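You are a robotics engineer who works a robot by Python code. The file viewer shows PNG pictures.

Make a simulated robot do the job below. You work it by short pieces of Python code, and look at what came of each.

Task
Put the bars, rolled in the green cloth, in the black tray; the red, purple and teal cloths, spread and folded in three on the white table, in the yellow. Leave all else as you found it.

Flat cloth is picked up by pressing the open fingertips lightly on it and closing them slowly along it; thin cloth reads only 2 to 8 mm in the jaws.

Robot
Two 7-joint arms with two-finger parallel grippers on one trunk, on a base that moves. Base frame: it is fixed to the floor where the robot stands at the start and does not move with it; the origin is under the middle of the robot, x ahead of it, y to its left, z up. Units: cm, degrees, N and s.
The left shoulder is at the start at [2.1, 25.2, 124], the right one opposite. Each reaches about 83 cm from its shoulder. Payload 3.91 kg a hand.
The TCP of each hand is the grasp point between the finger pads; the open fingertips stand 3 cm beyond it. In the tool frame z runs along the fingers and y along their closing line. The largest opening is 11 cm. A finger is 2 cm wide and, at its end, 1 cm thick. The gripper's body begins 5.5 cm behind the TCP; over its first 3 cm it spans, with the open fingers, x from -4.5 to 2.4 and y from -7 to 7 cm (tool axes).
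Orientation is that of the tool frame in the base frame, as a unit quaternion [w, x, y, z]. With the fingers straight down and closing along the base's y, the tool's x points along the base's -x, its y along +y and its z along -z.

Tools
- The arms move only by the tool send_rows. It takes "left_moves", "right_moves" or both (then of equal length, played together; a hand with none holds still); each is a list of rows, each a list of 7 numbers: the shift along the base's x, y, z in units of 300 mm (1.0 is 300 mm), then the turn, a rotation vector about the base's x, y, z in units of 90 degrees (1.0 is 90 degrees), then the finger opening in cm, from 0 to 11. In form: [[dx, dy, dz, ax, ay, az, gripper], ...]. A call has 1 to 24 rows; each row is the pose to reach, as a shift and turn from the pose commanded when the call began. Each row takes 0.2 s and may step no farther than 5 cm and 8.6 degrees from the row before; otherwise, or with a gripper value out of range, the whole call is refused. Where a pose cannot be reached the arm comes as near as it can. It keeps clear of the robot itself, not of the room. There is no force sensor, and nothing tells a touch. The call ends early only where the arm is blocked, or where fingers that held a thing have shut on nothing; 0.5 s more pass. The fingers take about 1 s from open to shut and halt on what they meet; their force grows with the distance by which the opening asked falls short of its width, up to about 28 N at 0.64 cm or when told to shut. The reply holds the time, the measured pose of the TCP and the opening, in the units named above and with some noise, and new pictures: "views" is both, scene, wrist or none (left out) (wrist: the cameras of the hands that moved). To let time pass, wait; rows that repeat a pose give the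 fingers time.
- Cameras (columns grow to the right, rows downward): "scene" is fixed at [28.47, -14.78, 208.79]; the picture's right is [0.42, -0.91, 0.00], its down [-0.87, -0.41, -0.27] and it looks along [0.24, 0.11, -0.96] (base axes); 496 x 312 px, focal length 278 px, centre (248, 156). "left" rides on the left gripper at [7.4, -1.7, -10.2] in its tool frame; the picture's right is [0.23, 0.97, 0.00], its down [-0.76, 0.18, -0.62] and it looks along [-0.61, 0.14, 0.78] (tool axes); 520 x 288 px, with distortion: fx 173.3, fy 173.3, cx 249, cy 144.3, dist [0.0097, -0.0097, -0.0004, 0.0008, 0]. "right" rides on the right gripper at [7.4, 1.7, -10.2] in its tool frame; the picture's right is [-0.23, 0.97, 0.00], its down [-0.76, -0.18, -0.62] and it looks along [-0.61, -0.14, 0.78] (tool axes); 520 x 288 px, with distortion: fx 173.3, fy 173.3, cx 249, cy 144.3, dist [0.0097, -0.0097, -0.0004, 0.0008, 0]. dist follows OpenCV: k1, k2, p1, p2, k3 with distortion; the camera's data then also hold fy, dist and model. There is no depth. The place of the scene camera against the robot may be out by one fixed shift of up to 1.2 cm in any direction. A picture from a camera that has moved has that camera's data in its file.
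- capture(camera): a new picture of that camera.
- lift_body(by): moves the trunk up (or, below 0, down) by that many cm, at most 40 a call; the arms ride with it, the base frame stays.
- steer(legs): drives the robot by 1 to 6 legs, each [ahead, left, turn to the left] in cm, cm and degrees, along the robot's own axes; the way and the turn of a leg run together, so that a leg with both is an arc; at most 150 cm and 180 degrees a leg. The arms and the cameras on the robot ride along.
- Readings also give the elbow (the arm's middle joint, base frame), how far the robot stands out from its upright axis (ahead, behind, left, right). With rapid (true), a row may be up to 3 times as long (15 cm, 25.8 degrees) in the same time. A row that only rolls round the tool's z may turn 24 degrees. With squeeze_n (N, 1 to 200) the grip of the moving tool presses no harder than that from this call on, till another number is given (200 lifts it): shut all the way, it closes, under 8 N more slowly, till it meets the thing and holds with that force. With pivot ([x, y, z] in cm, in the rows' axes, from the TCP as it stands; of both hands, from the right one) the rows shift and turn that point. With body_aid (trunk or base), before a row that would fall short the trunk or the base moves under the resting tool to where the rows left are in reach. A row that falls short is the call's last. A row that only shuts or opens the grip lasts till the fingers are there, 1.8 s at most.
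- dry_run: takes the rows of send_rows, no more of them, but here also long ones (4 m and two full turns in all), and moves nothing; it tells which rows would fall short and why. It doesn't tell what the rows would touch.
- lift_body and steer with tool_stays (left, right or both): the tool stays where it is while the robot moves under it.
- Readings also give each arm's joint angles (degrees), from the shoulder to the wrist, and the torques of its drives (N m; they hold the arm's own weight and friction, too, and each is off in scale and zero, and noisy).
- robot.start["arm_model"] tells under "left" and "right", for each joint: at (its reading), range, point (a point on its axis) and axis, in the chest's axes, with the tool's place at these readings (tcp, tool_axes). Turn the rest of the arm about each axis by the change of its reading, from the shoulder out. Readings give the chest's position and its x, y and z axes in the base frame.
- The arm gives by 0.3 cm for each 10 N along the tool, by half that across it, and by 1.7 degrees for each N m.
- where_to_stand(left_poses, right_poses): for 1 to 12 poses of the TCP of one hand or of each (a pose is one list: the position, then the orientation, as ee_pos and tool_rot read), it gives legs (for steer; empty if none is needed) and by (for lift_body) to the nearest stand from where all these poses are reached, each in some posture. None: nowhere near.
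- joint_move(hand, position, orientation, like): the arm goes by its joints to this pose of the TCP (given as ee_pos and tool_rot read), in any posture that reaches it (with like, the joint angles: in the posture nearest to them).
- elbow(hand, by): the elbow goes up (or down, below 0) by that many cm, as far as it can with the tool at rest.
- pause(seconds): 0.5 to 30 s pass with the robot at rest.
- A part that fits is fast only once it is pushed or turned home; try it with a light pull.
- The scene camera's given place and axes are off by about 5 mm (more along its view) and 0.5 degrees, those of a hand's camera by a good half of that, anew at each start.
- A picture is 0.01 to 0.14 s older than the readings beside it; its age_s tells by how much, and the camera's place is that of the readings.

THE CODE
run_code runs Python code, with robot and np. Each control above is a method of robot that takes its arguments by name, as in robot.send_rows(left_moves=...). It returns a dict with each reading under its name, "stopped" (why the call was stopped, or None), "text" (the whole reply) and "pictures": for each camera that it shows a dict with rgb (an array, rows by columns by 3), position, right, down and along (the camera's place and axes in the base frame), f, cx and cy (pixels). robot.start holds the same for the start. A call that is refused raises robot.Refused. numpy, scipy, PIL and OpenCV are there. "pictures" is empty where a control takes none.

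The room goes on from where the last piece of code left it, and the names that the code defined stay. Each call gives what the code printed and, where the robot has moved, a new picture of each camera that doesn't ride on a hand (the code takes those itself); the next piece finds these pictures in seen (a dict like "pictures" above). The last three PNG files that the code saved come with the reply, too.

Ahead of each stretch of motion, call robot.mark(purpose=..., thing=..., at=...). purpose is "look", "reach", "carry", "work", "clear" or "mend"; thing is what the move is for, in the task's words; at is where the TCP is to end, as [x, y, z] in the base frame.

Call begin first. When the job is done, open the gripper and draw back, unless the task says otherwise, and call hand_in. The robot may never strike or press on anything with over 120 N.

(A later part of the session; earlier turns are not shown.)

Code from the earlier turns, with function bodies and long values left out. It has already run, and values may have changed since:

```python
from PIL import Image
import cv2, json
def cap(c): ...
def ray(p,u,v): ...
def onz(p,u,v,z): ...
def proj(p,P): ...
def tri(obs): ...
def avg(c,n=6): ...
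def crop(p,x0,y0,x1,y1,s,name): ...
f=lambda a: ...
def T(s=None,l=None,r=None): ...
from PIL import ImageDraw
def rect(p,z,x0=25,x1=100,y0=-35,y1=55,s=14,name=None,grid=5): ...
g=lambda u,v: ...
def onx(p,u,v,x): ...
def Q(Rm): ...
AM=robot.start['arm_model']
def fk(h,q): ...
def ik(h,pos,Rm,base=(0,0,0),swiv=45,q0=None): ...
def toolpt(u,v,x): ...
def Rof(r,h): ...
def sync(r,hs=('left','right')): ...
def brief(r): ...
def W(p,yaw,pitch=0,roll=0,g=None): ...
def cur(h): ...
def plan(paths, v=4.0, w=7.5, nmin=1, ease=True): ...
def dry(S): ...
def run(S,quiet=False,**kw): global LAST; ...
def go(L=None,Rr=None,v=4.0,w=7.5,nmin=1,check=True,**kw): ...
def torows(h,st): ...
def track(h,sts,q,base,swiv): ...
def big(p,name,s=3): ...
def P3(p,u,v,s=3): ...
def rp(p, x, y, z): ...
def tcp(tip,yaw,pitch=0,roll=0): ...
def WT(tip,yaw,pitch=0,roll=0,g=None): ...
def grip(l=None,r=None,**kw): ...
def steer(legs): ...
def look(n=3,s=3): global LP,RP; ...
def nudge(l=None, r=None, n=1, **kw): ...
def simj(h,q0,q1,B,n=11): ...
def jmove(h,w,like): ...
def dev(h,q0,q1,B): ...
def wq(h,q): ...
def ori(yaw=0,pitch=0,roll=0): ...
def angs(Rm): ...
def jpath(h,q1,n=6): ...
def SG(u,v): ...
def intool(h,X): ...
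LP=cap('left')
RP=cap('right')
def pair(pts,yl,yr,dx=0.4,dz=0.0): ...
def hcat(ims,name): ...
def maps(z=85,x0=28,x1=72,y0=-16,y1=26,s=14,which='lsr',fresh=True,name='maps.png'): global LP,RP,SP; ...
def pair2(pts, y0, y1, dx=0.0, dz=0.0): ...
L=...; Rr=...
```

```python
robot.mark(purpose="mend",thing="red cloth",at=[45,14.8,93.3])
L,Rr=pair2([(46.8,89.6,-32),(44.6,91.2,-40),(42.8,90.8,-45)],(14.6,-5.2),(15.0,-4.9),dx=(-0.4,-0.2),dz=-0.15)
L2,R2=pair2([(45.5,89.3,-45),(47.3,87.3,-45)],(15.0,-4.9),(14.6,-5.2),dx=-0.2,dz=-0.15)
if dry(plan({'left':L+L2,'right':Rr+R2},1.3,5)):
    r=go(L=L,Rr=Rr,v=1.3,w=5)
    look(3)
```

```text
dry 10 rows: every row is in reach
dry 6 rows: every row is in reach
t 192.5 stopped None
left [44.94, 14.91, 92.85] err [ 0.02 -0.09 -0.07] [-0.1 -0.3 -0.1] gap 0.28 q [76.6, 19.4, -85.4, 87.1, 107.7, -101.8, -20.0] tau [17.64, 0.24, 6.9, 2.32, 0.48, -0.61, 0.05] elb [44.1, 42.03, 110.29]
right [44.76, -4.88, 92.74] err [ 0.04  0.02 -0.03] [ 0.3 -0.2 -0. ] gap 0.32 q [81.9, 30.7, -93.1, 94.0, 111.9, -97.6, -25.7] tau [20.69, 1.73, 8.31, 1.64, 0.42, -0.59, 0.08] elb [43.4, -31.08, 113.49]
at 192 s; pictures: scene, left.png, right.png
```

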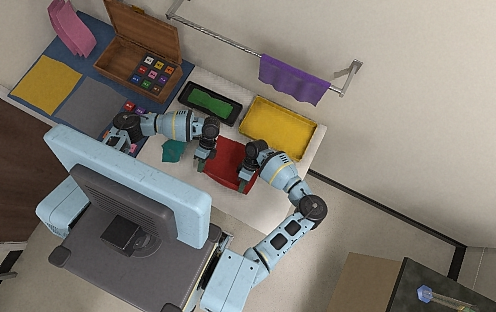

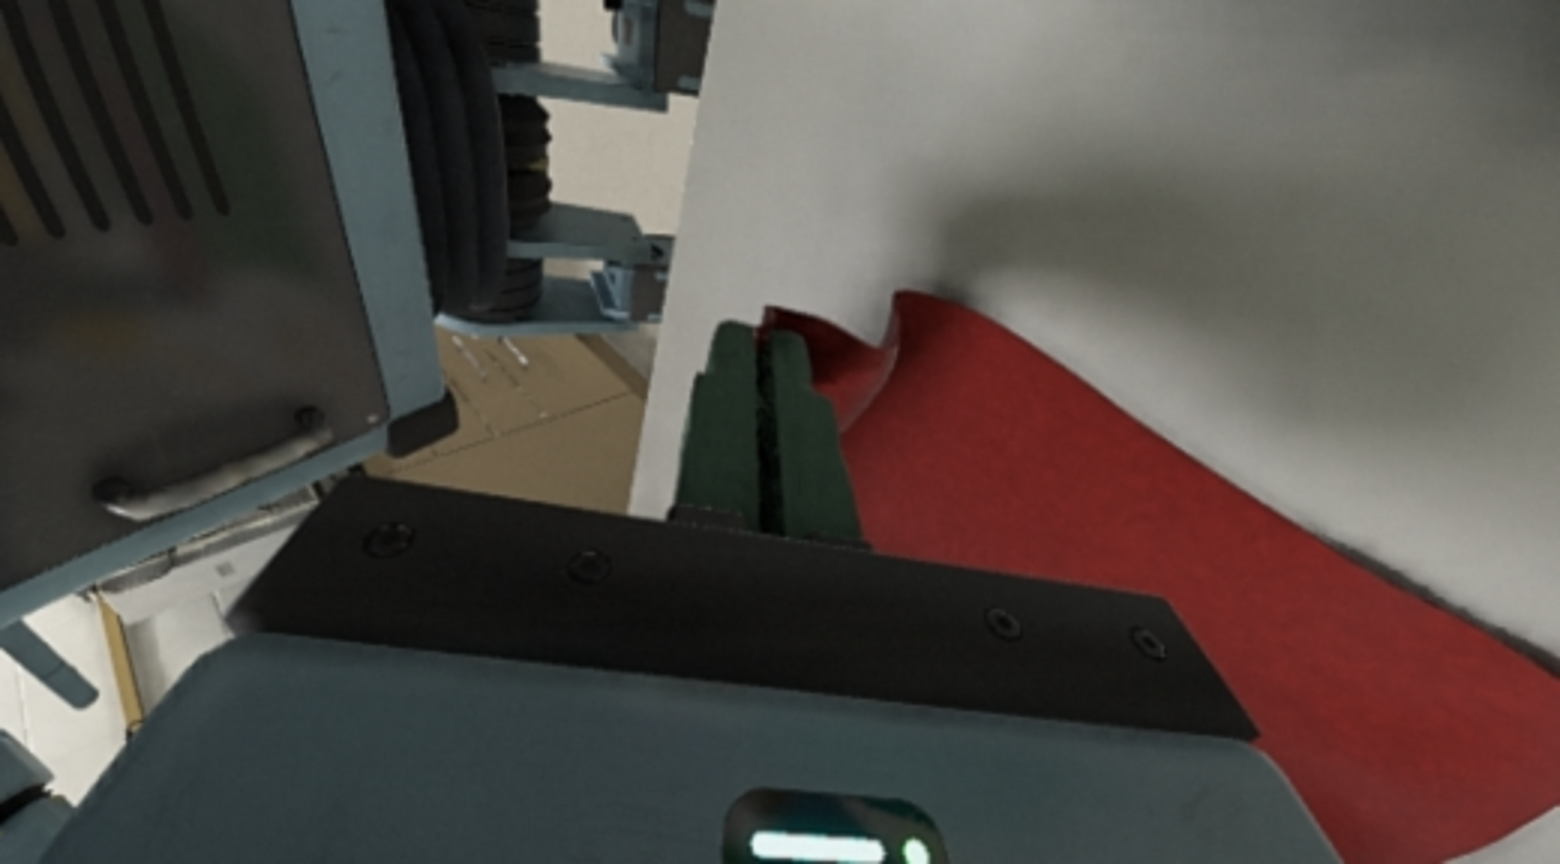

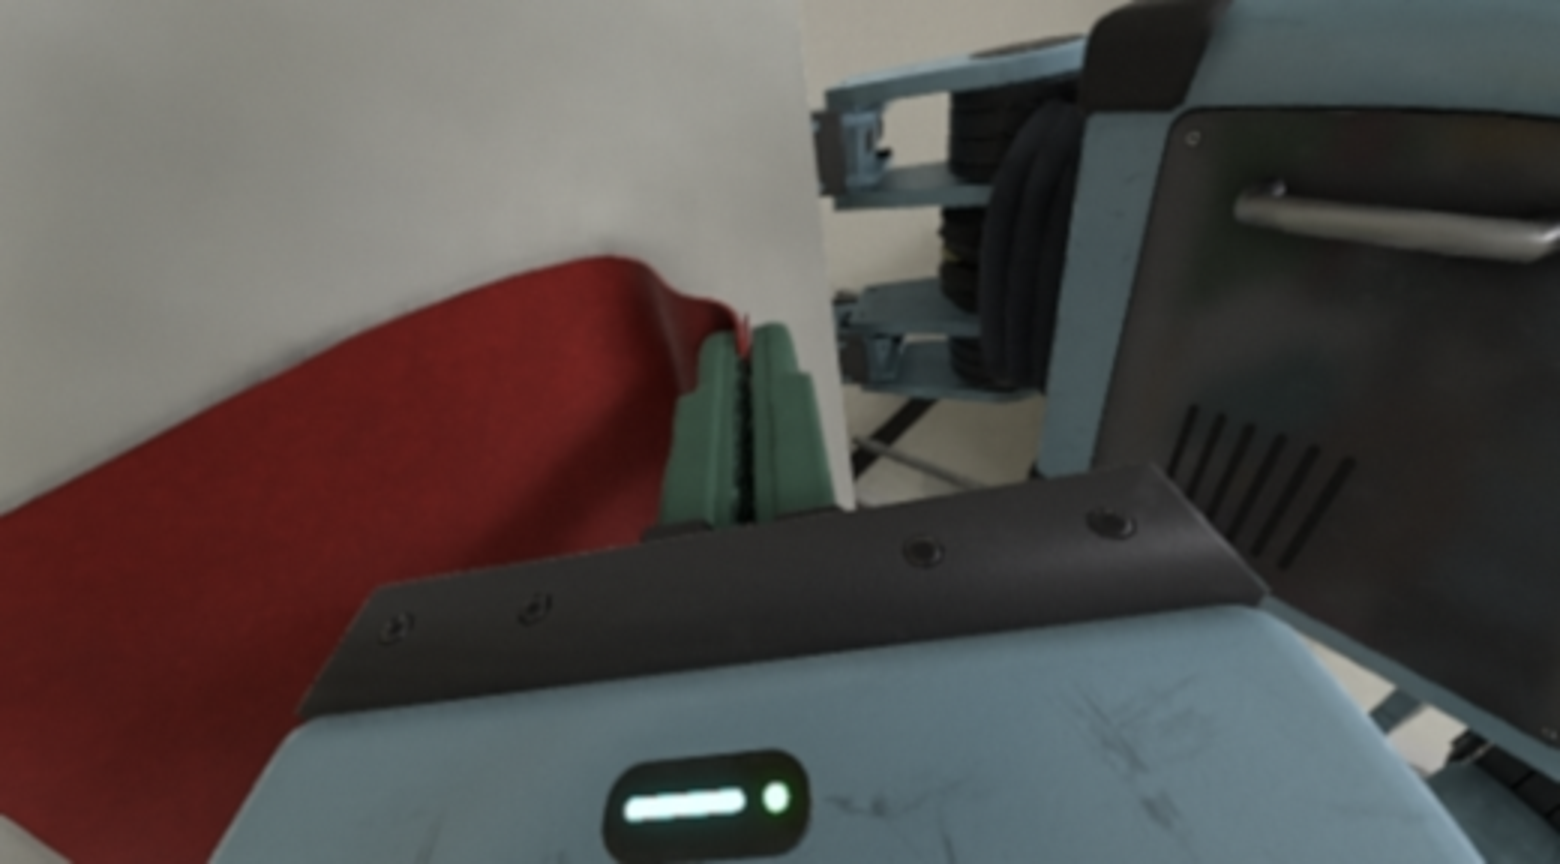

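```python
def side(p,y,x0=36,x1=58,z0=83,z1=96,s=40,grid=1):
    H=int((z1-z0)*s);W_=int((x1-x0)*s)
    ii,jj=np.mgrid[0:H,0:W_]
    Z=z1-(ii+.5)/s;X=x0+(jj+.5)/s
    P=np.stack([X.ravel(),np.full(X.size,y),Z.ravel()],-1)
    uv=proj(p,P).reshape(H,W_,2).astype(np.float32)
    im=cv2.remap(p['rgb'],uv[...,0],uv[...,1],cv2.INTER_CUBIC)
    im=(255*(im/255.)**0.7).astype(np.uint8)
    im=Image.fromarray(im);d=ImageDraw.Draw(im,'RGBA')
    for x in np.arange(np.ceil(x0),x1+.01,grid):
        d.line([((x-x0)*s,0),((x-x0)*s,H)],fill=(0,0,255,40));d.text(((x-x0)*s+2,2),'%g'%x,fill=(255,255,0,255))
    for z in np.arange(np.ceil(z0),z1+.01,grid):
        d.line([(0,(z1-z)*s),(W_,(z1-z)*s)],fill=(0,0,255,40));d.text((2,(z1-z)*s-11),'%g'%z,fill=(255,255,0,255))
    return im
hcat([side(LP,16.7),side(RP,-7.4)],'side.png')
maps(85.2,36,68,-14,22,s=17,fresh=True)
```

```text
at 192 s; pictures: side.png, maps.png
```

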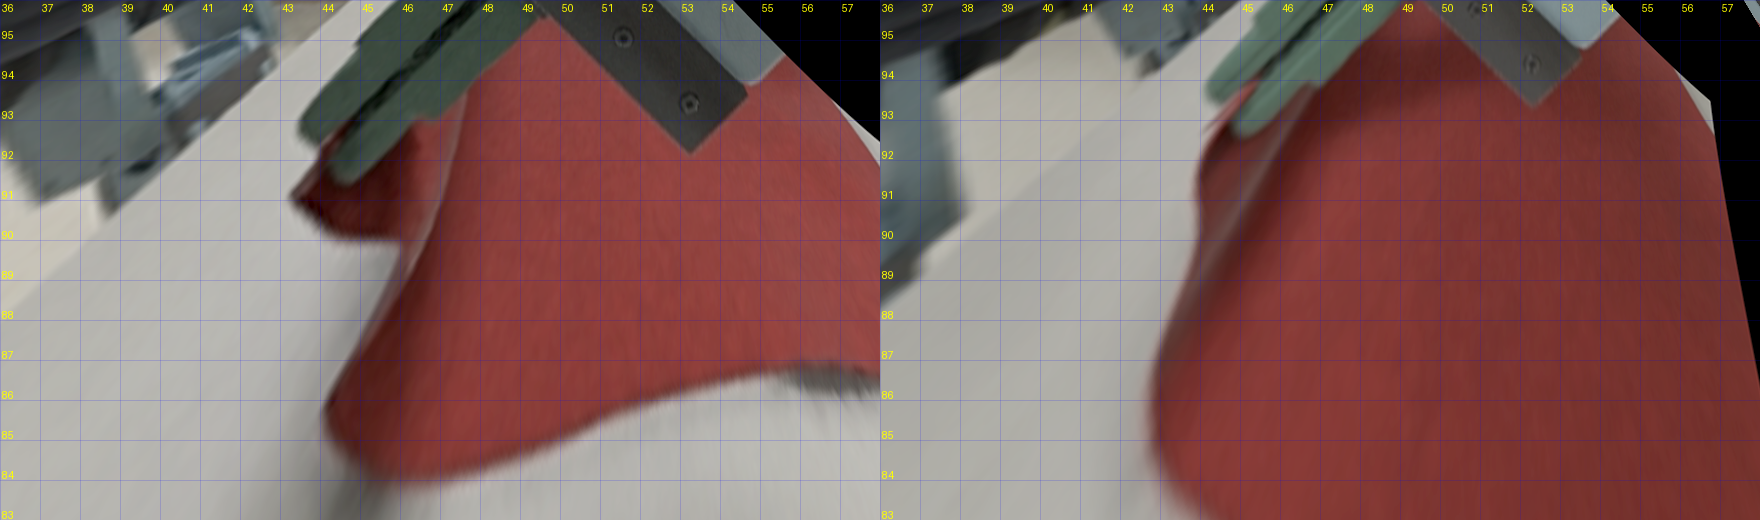

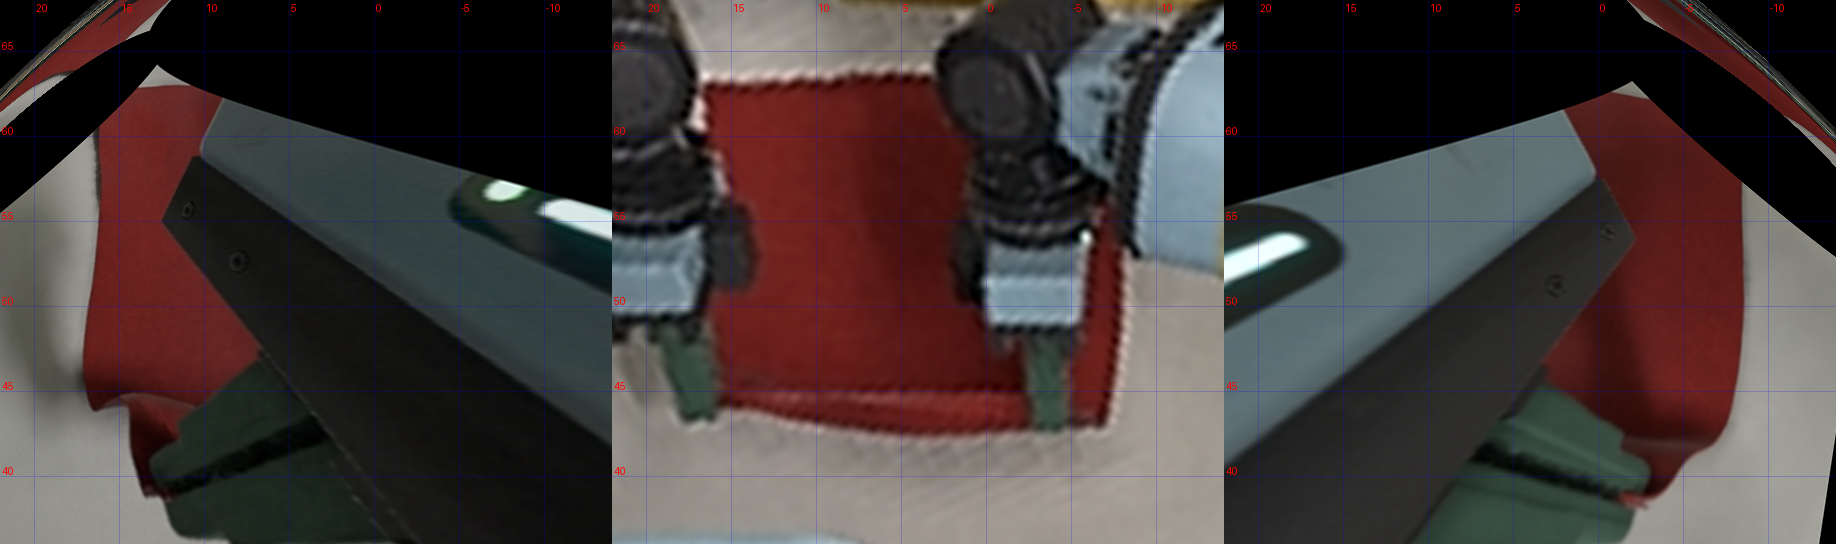

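```python
robot.mark(purpose="work",thing="red cloth",at=[51.5,14.7,89.5])
print(AM['left']['range'])
L=[WT([46,14.9,91],270,-48),WT([48.6,14.8,89.6],270,-50),WT([50,14.7,87.8],270,-50)]
Rr=[WT([44.7,-5.0,90.4],-270,-48),WT([46.5,-5.1,89.0],-270,-50),WT([47.5,-5.2,87.6],-270,-50)]
r=go(L=L,Rr=Rr,v=1.3,w=5)
look(3)
hcat([side(LP,16.7,38,60),side(RP,-7.4,38,60)],'side.png')
```

```text
[[-66.0, 170.0], [-23.0, 147.0], [-147.0, 147.0], [2.0, 144.0], [-164.0, 164.0], [-115.0, 115.0], [-172.0, 172.0]]
dry 7 rows: every row is in reach
t 194.4 stopped None
left [52.3, 14.64, 89.69] err [ 0.   -0.06 -0.04] [0.1 0.1 0. ] gap 0.28 q [78.9, 7.1, -89.9, 54.2, 110.1, -108.2, -39.8] tau [20.21, 0.12, 5.5, 1.3, 0.18, -0.91, 0.02] elb [45.51, 35.02, 110.89]
right [49.93, -5.08, 89.52] err [ 0.13  0.12 -0.01] [ 0.1 -0.1 -0. ] gap 0.32 q [79.7, 22.3, -93.4, 71.5, 112.5, -104.4, -38.5] tau [21.95, 1.75, 7.29, 1.06, 0.17, -0.74, 0.04] elb [44.63, -26.51, 111.79]
at 194 s; pictures: scene, left.png, right.png, side.png
```

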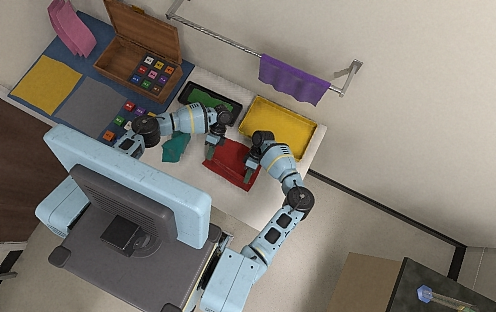

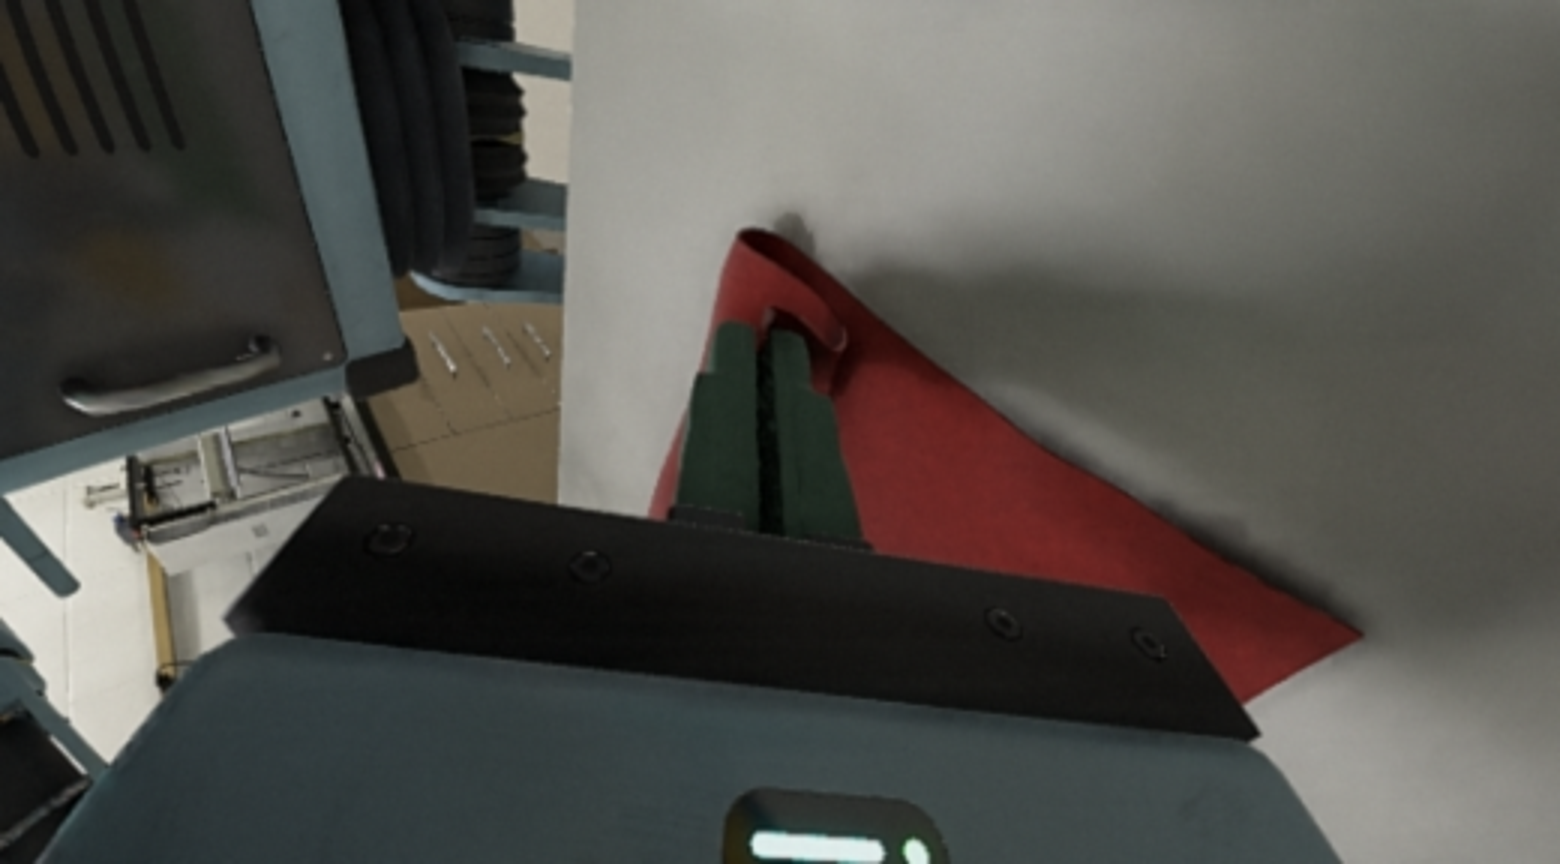

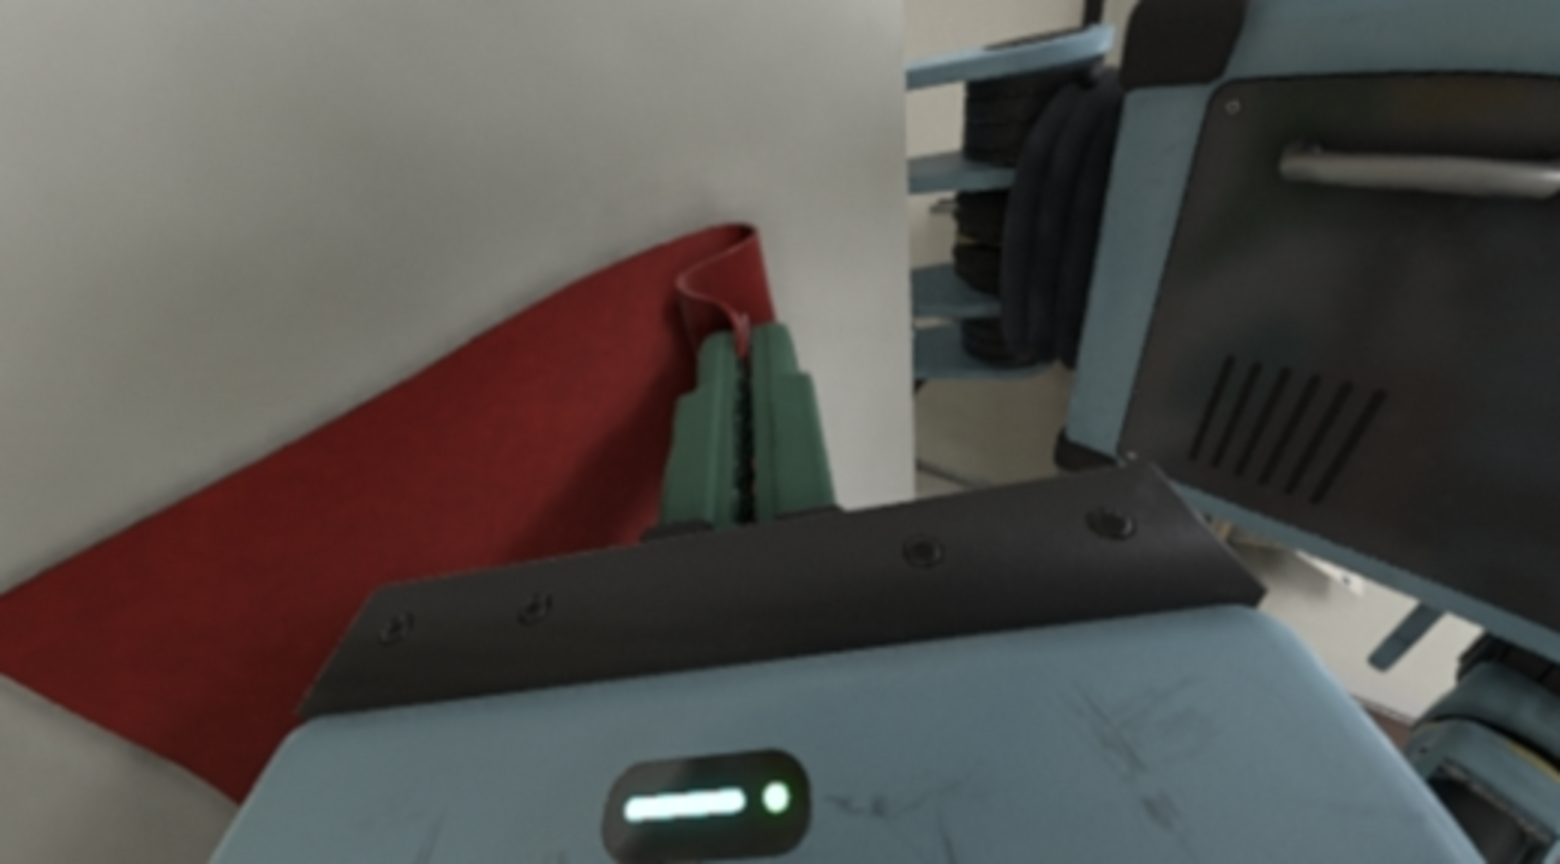

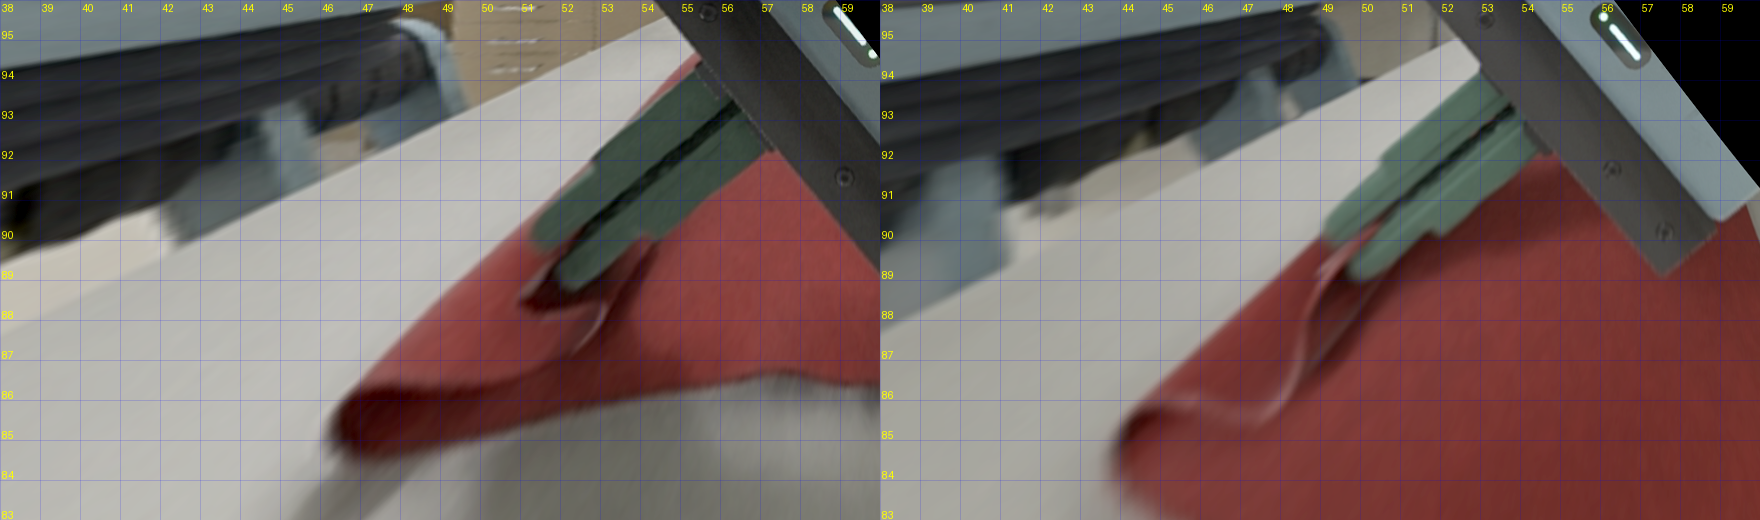

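```python
robot.mark(purpose="work",thing="red cloth",at=[48.5,14.9,89.5])
r=go(L=[WT([46.2,14.9,87.7],270,-48)],Rr=[WT([46.8,-5.2,87.3],-270,-48)],v=1.0,w=5,check=False)
look(3)
hcat([side(LP,16.7,38,60),side(RP,-7.4,38,60)],'side.png')
```

```text
t 195.4 stopped None
left [48.5, 14.85, 89.63] err [ 0.07 -0.05 -0.08] [-0.3  0.2  0. ] gap 0.28 q [77.0, 13.7, -89.1, 70.2, 109.2, -103.3, -31.4] tau [18.65, -0.03, 6.32, 1.2, 0.44, -1.09, 0.02] elb [44.72, 38.8, 110.12]
right [49.14, -5.12, 89.25] err [ 0.11  0.08 -0.06] [-0.1  0.1 -0.1] gap 0.32 q [79.5, 23.9, -93.4, 75.4, 111.2, -102.2, -36.5] tau [22.36, 1.95, 7.68, 1.45, 0.12, -0.71, 0.16] elb [44.31, -27.41, 111.78]
at 195 s; pictures: scene, left.png, right.png, side.png
```

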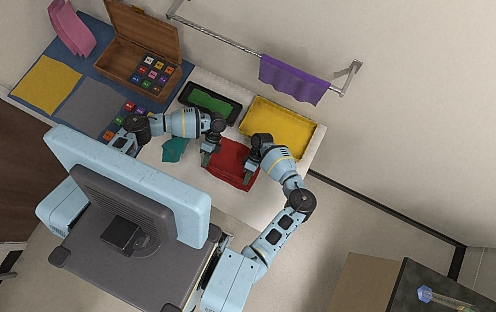

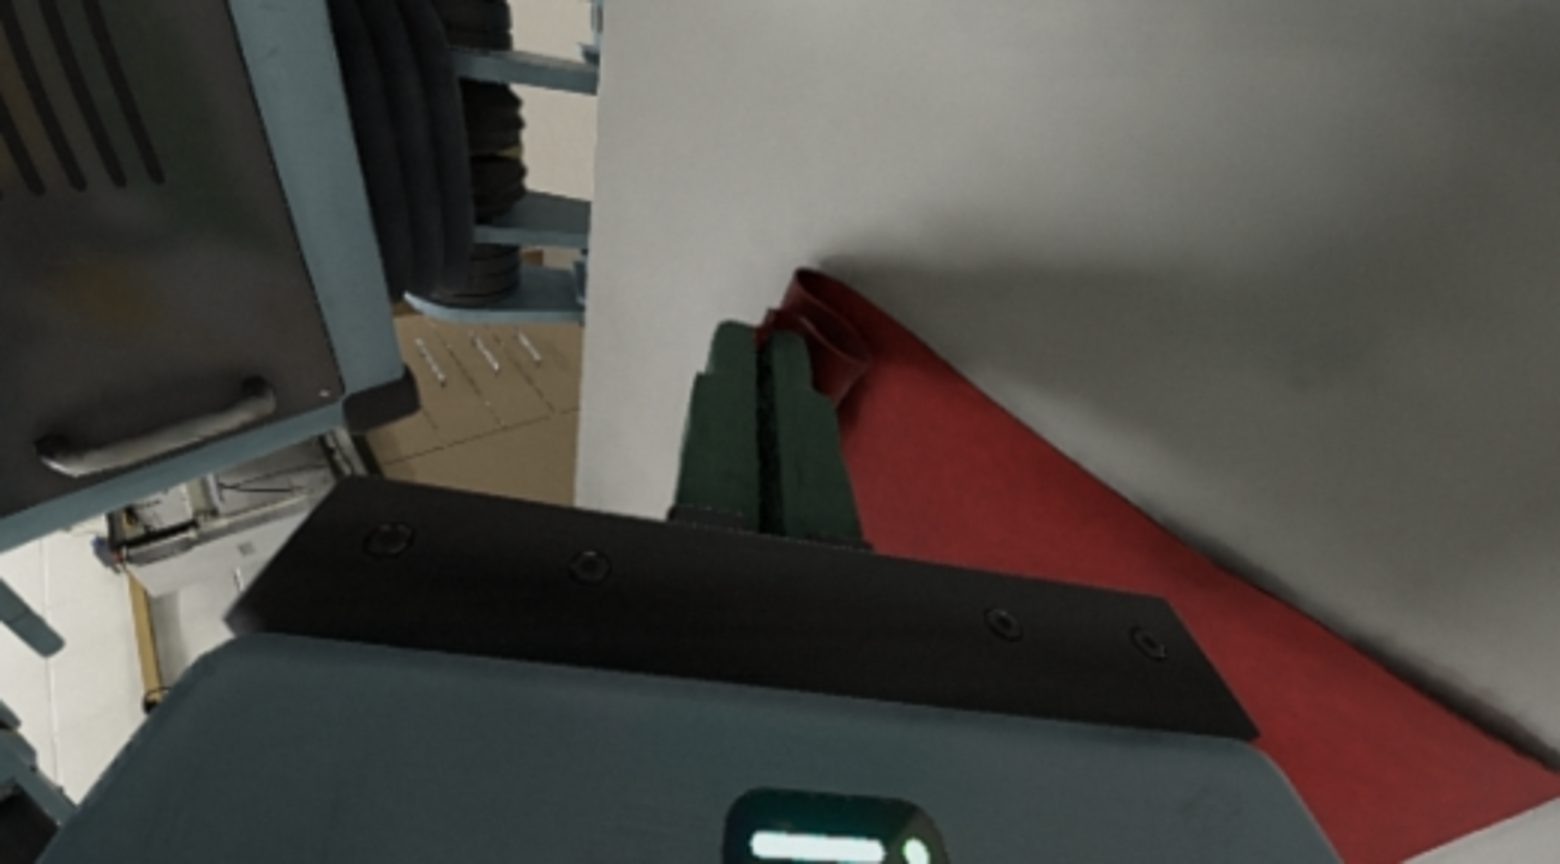

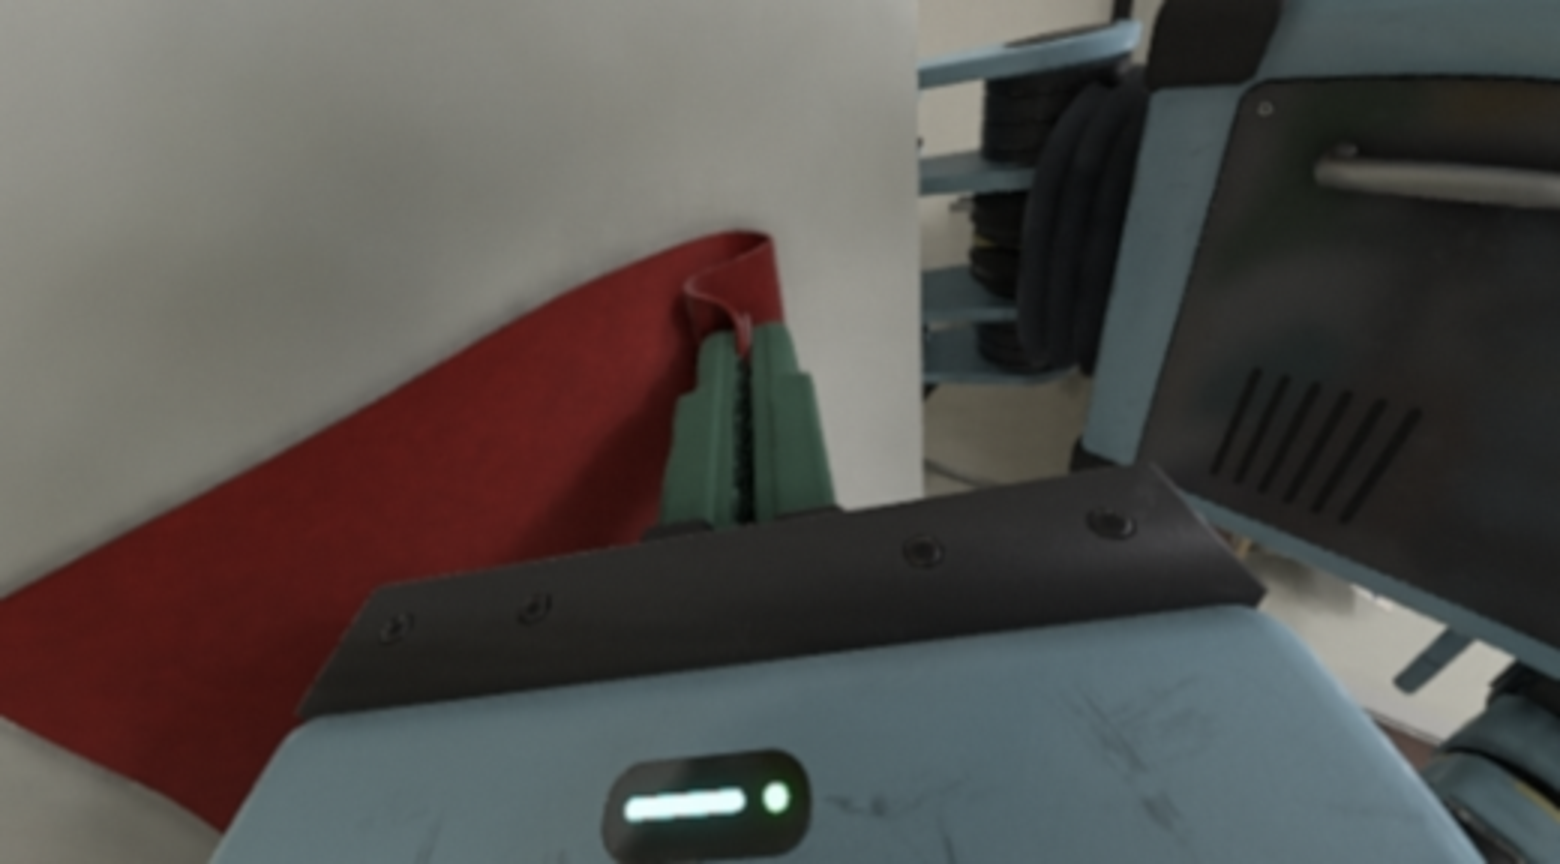

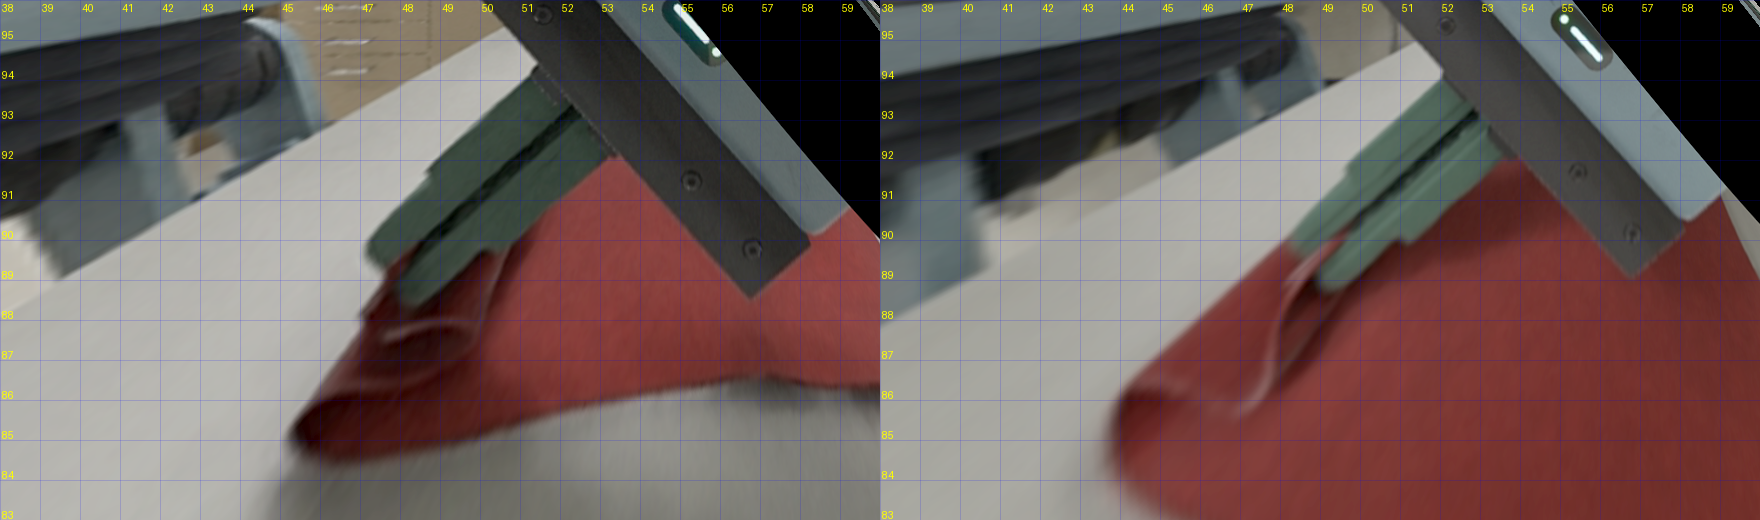

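```python
robot.mark(purpose="clear",thing="red cloth",at=[48,14.9,90.5])
r=go(L=[WT([46.4,14.9,88.0],270,-35,0,2.4),WT([47.0,14.9,88.0],270,-20,0,4.4)],Rr=[WT([47.1,-5.2,87.6],-270,-35,0,2.4),WT([47.8,-5.2,87.6],-270,-20,0,4.4)],v=1.0,w=6,check=False)
look(3)
hcat([side(LP,16.7,38,60),side(RP,-7.4,38,60)],'side.png')
```

```text
t 196.9 stopped None
left [48.08, 14.9, 90.78] err [ 0.05  0.   -0.04] [ 0.2 -0.1  0.1] gap 4.38 q [83.0, 22.5, -92.6, 98.1, 90.2, -87.9, -14.7] tau [17.46, -0.13, 8.09, 1.38, 0.42, -0.13, -0.02] elb [44.89, 43.79, 113.41]
right [48.94, -5.21, 90.44] err [ 0.11 -0.01  0.02] [0.2 0.  0.1] gap 4.38 q [84.7, 33.9, -94.9, 102.5, 91.3, -85.8, -21.4] tau [20.17, 1.49, 8.7, 2.57, 0.18, 0.04, 0.15] elb [43.1, -32.7, 114.99]
at 197 s; pictures: scene, left.png, right.png, side.png
```

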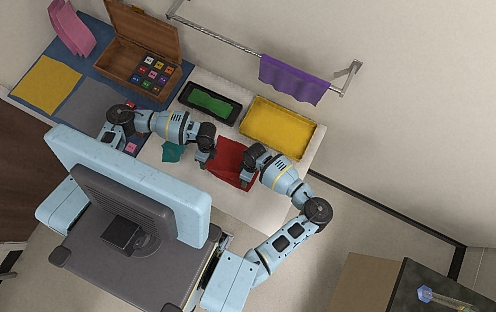

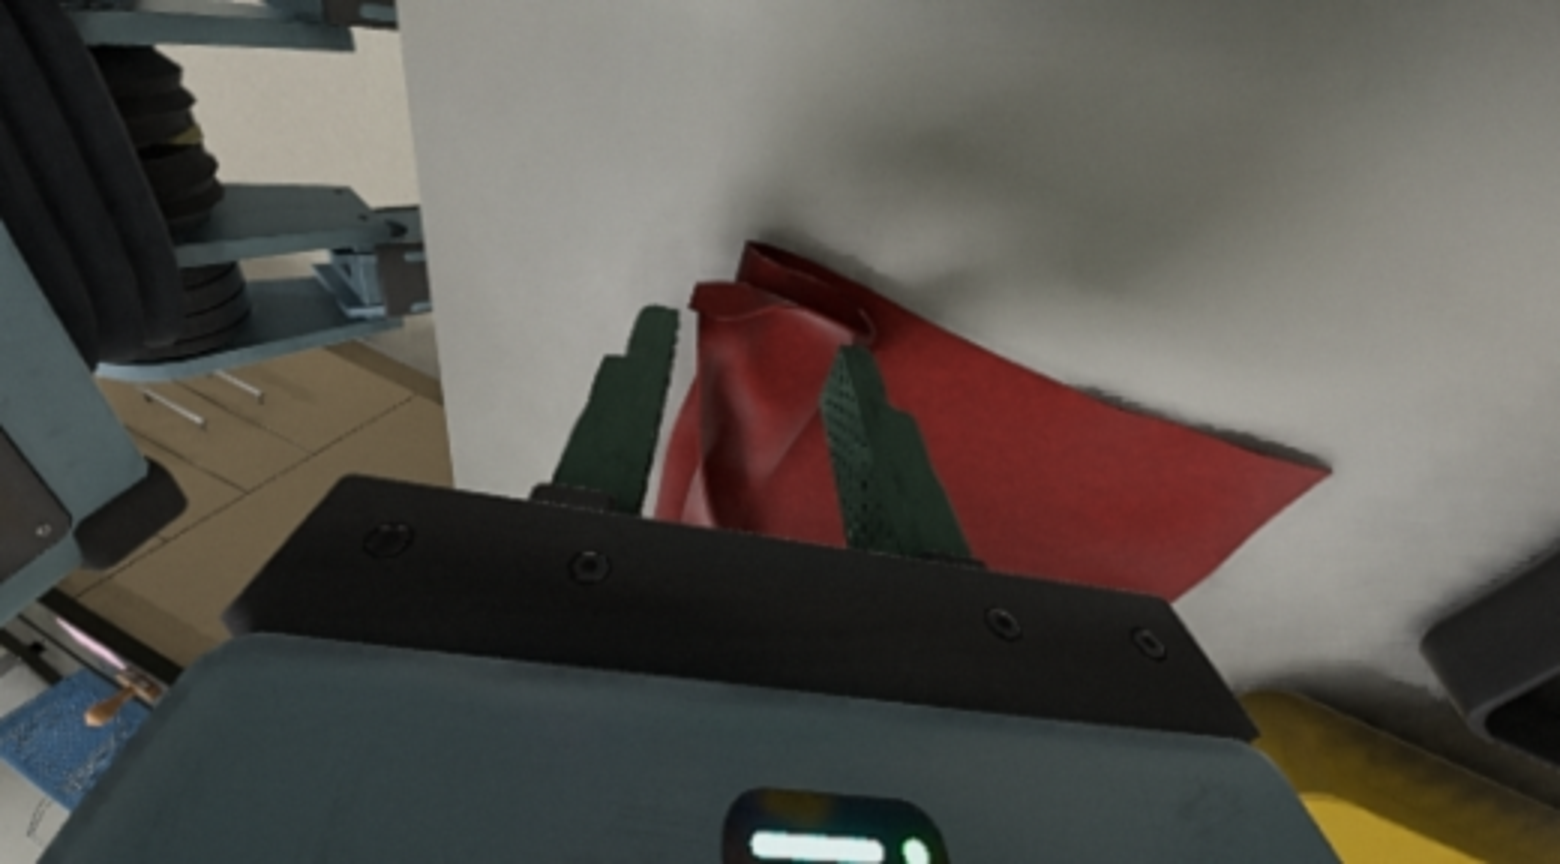

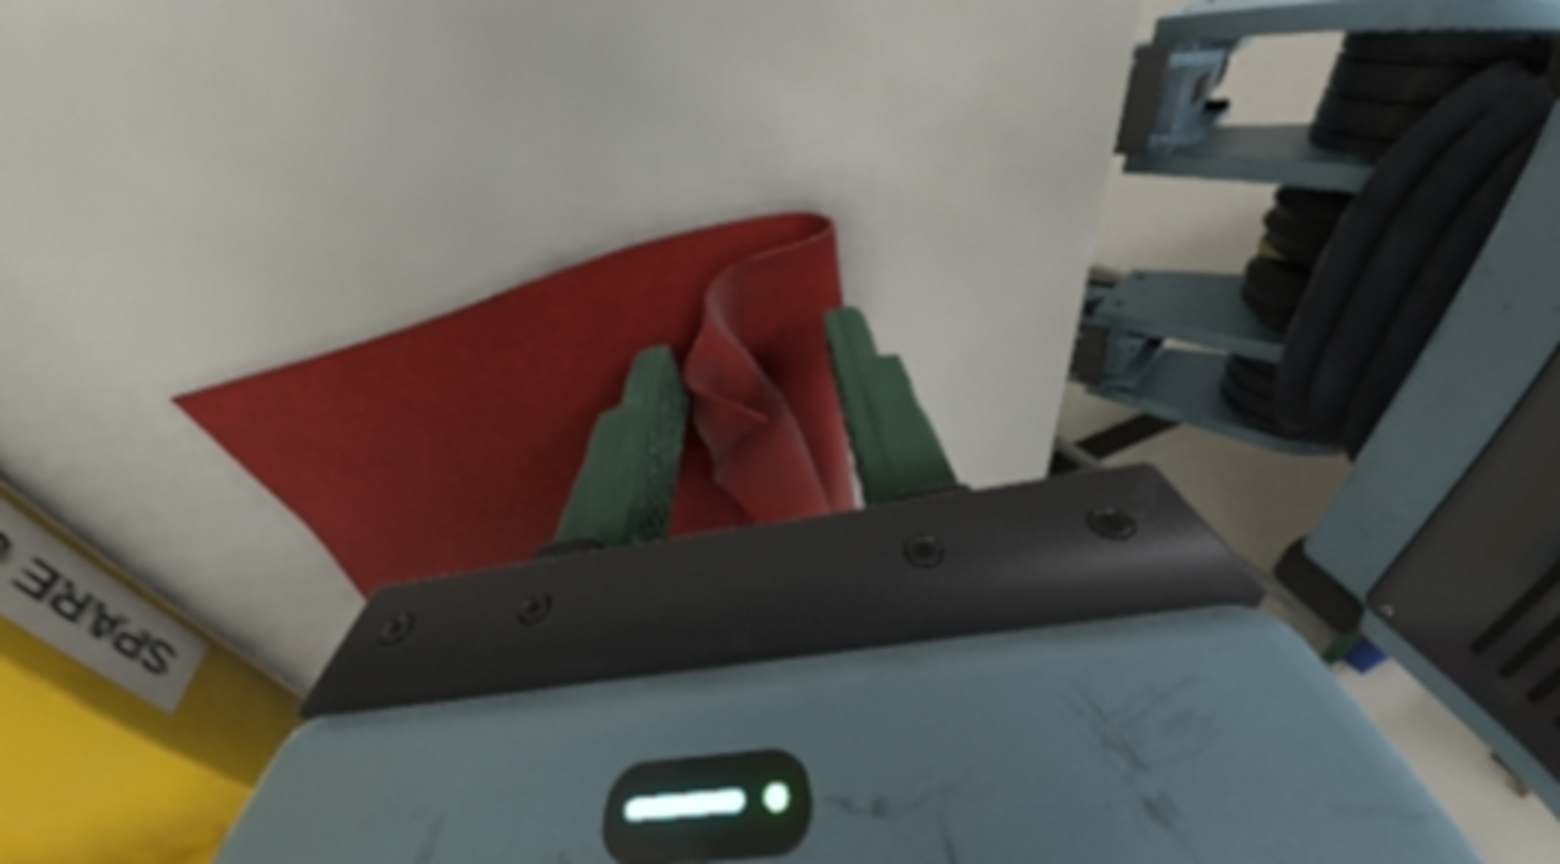

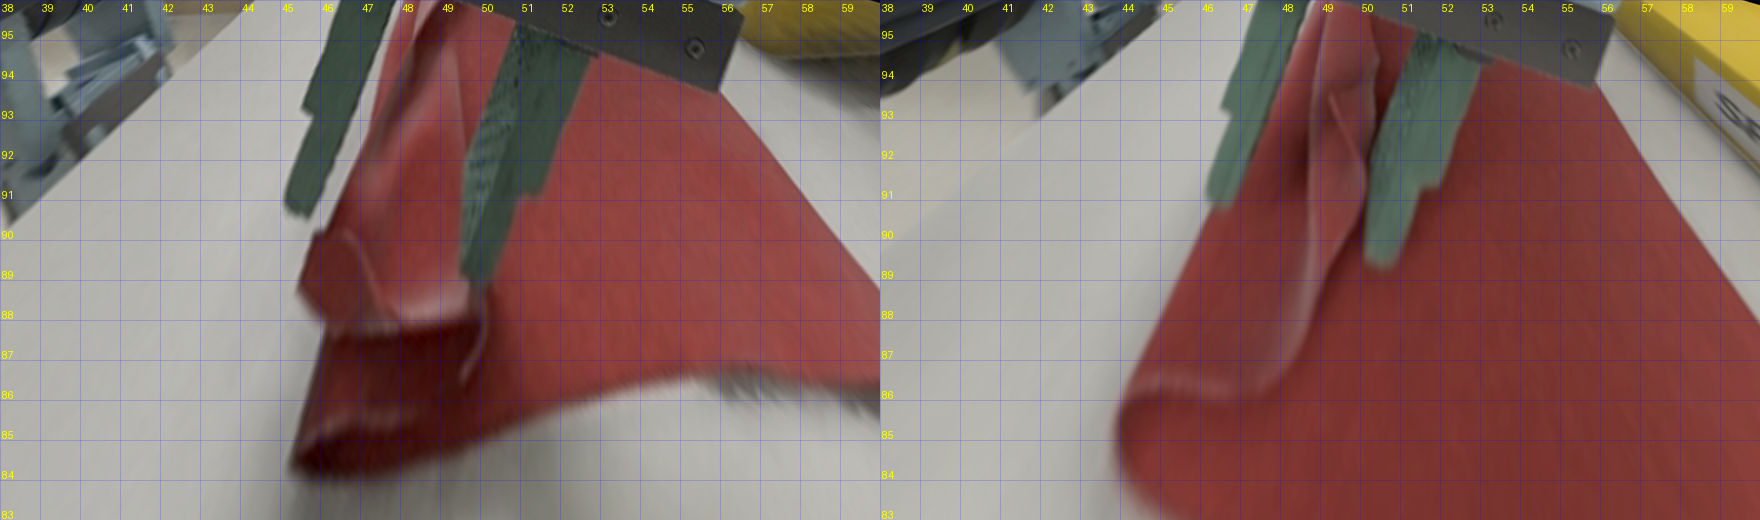

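```python
def gcrop(p,x0,y0,x1,y1,s,name,gm=0.6):
    a=(255*(p['rgb'][y0:y1,x0:x1]/255.)**gm).astype(np.uint8)
    im=Image.fromarray(a).resize(((x1-x0)*s,(y1-y0)*s),Image.BICUBIC)
    if name: im.save(name)
    return im
LP=avg('left',6);RP=avg('right',6);SP=avg('scene',6)
gcrop(LP,200,70,320,185,9,'l.png');gcrop(RP,190,60,310,185,9,'r.png');gcrop(SP,185,125,275,205,12,'s.png',0.8)
```

```text
at 197 s; pictures: l.png, r.png, s.png
```

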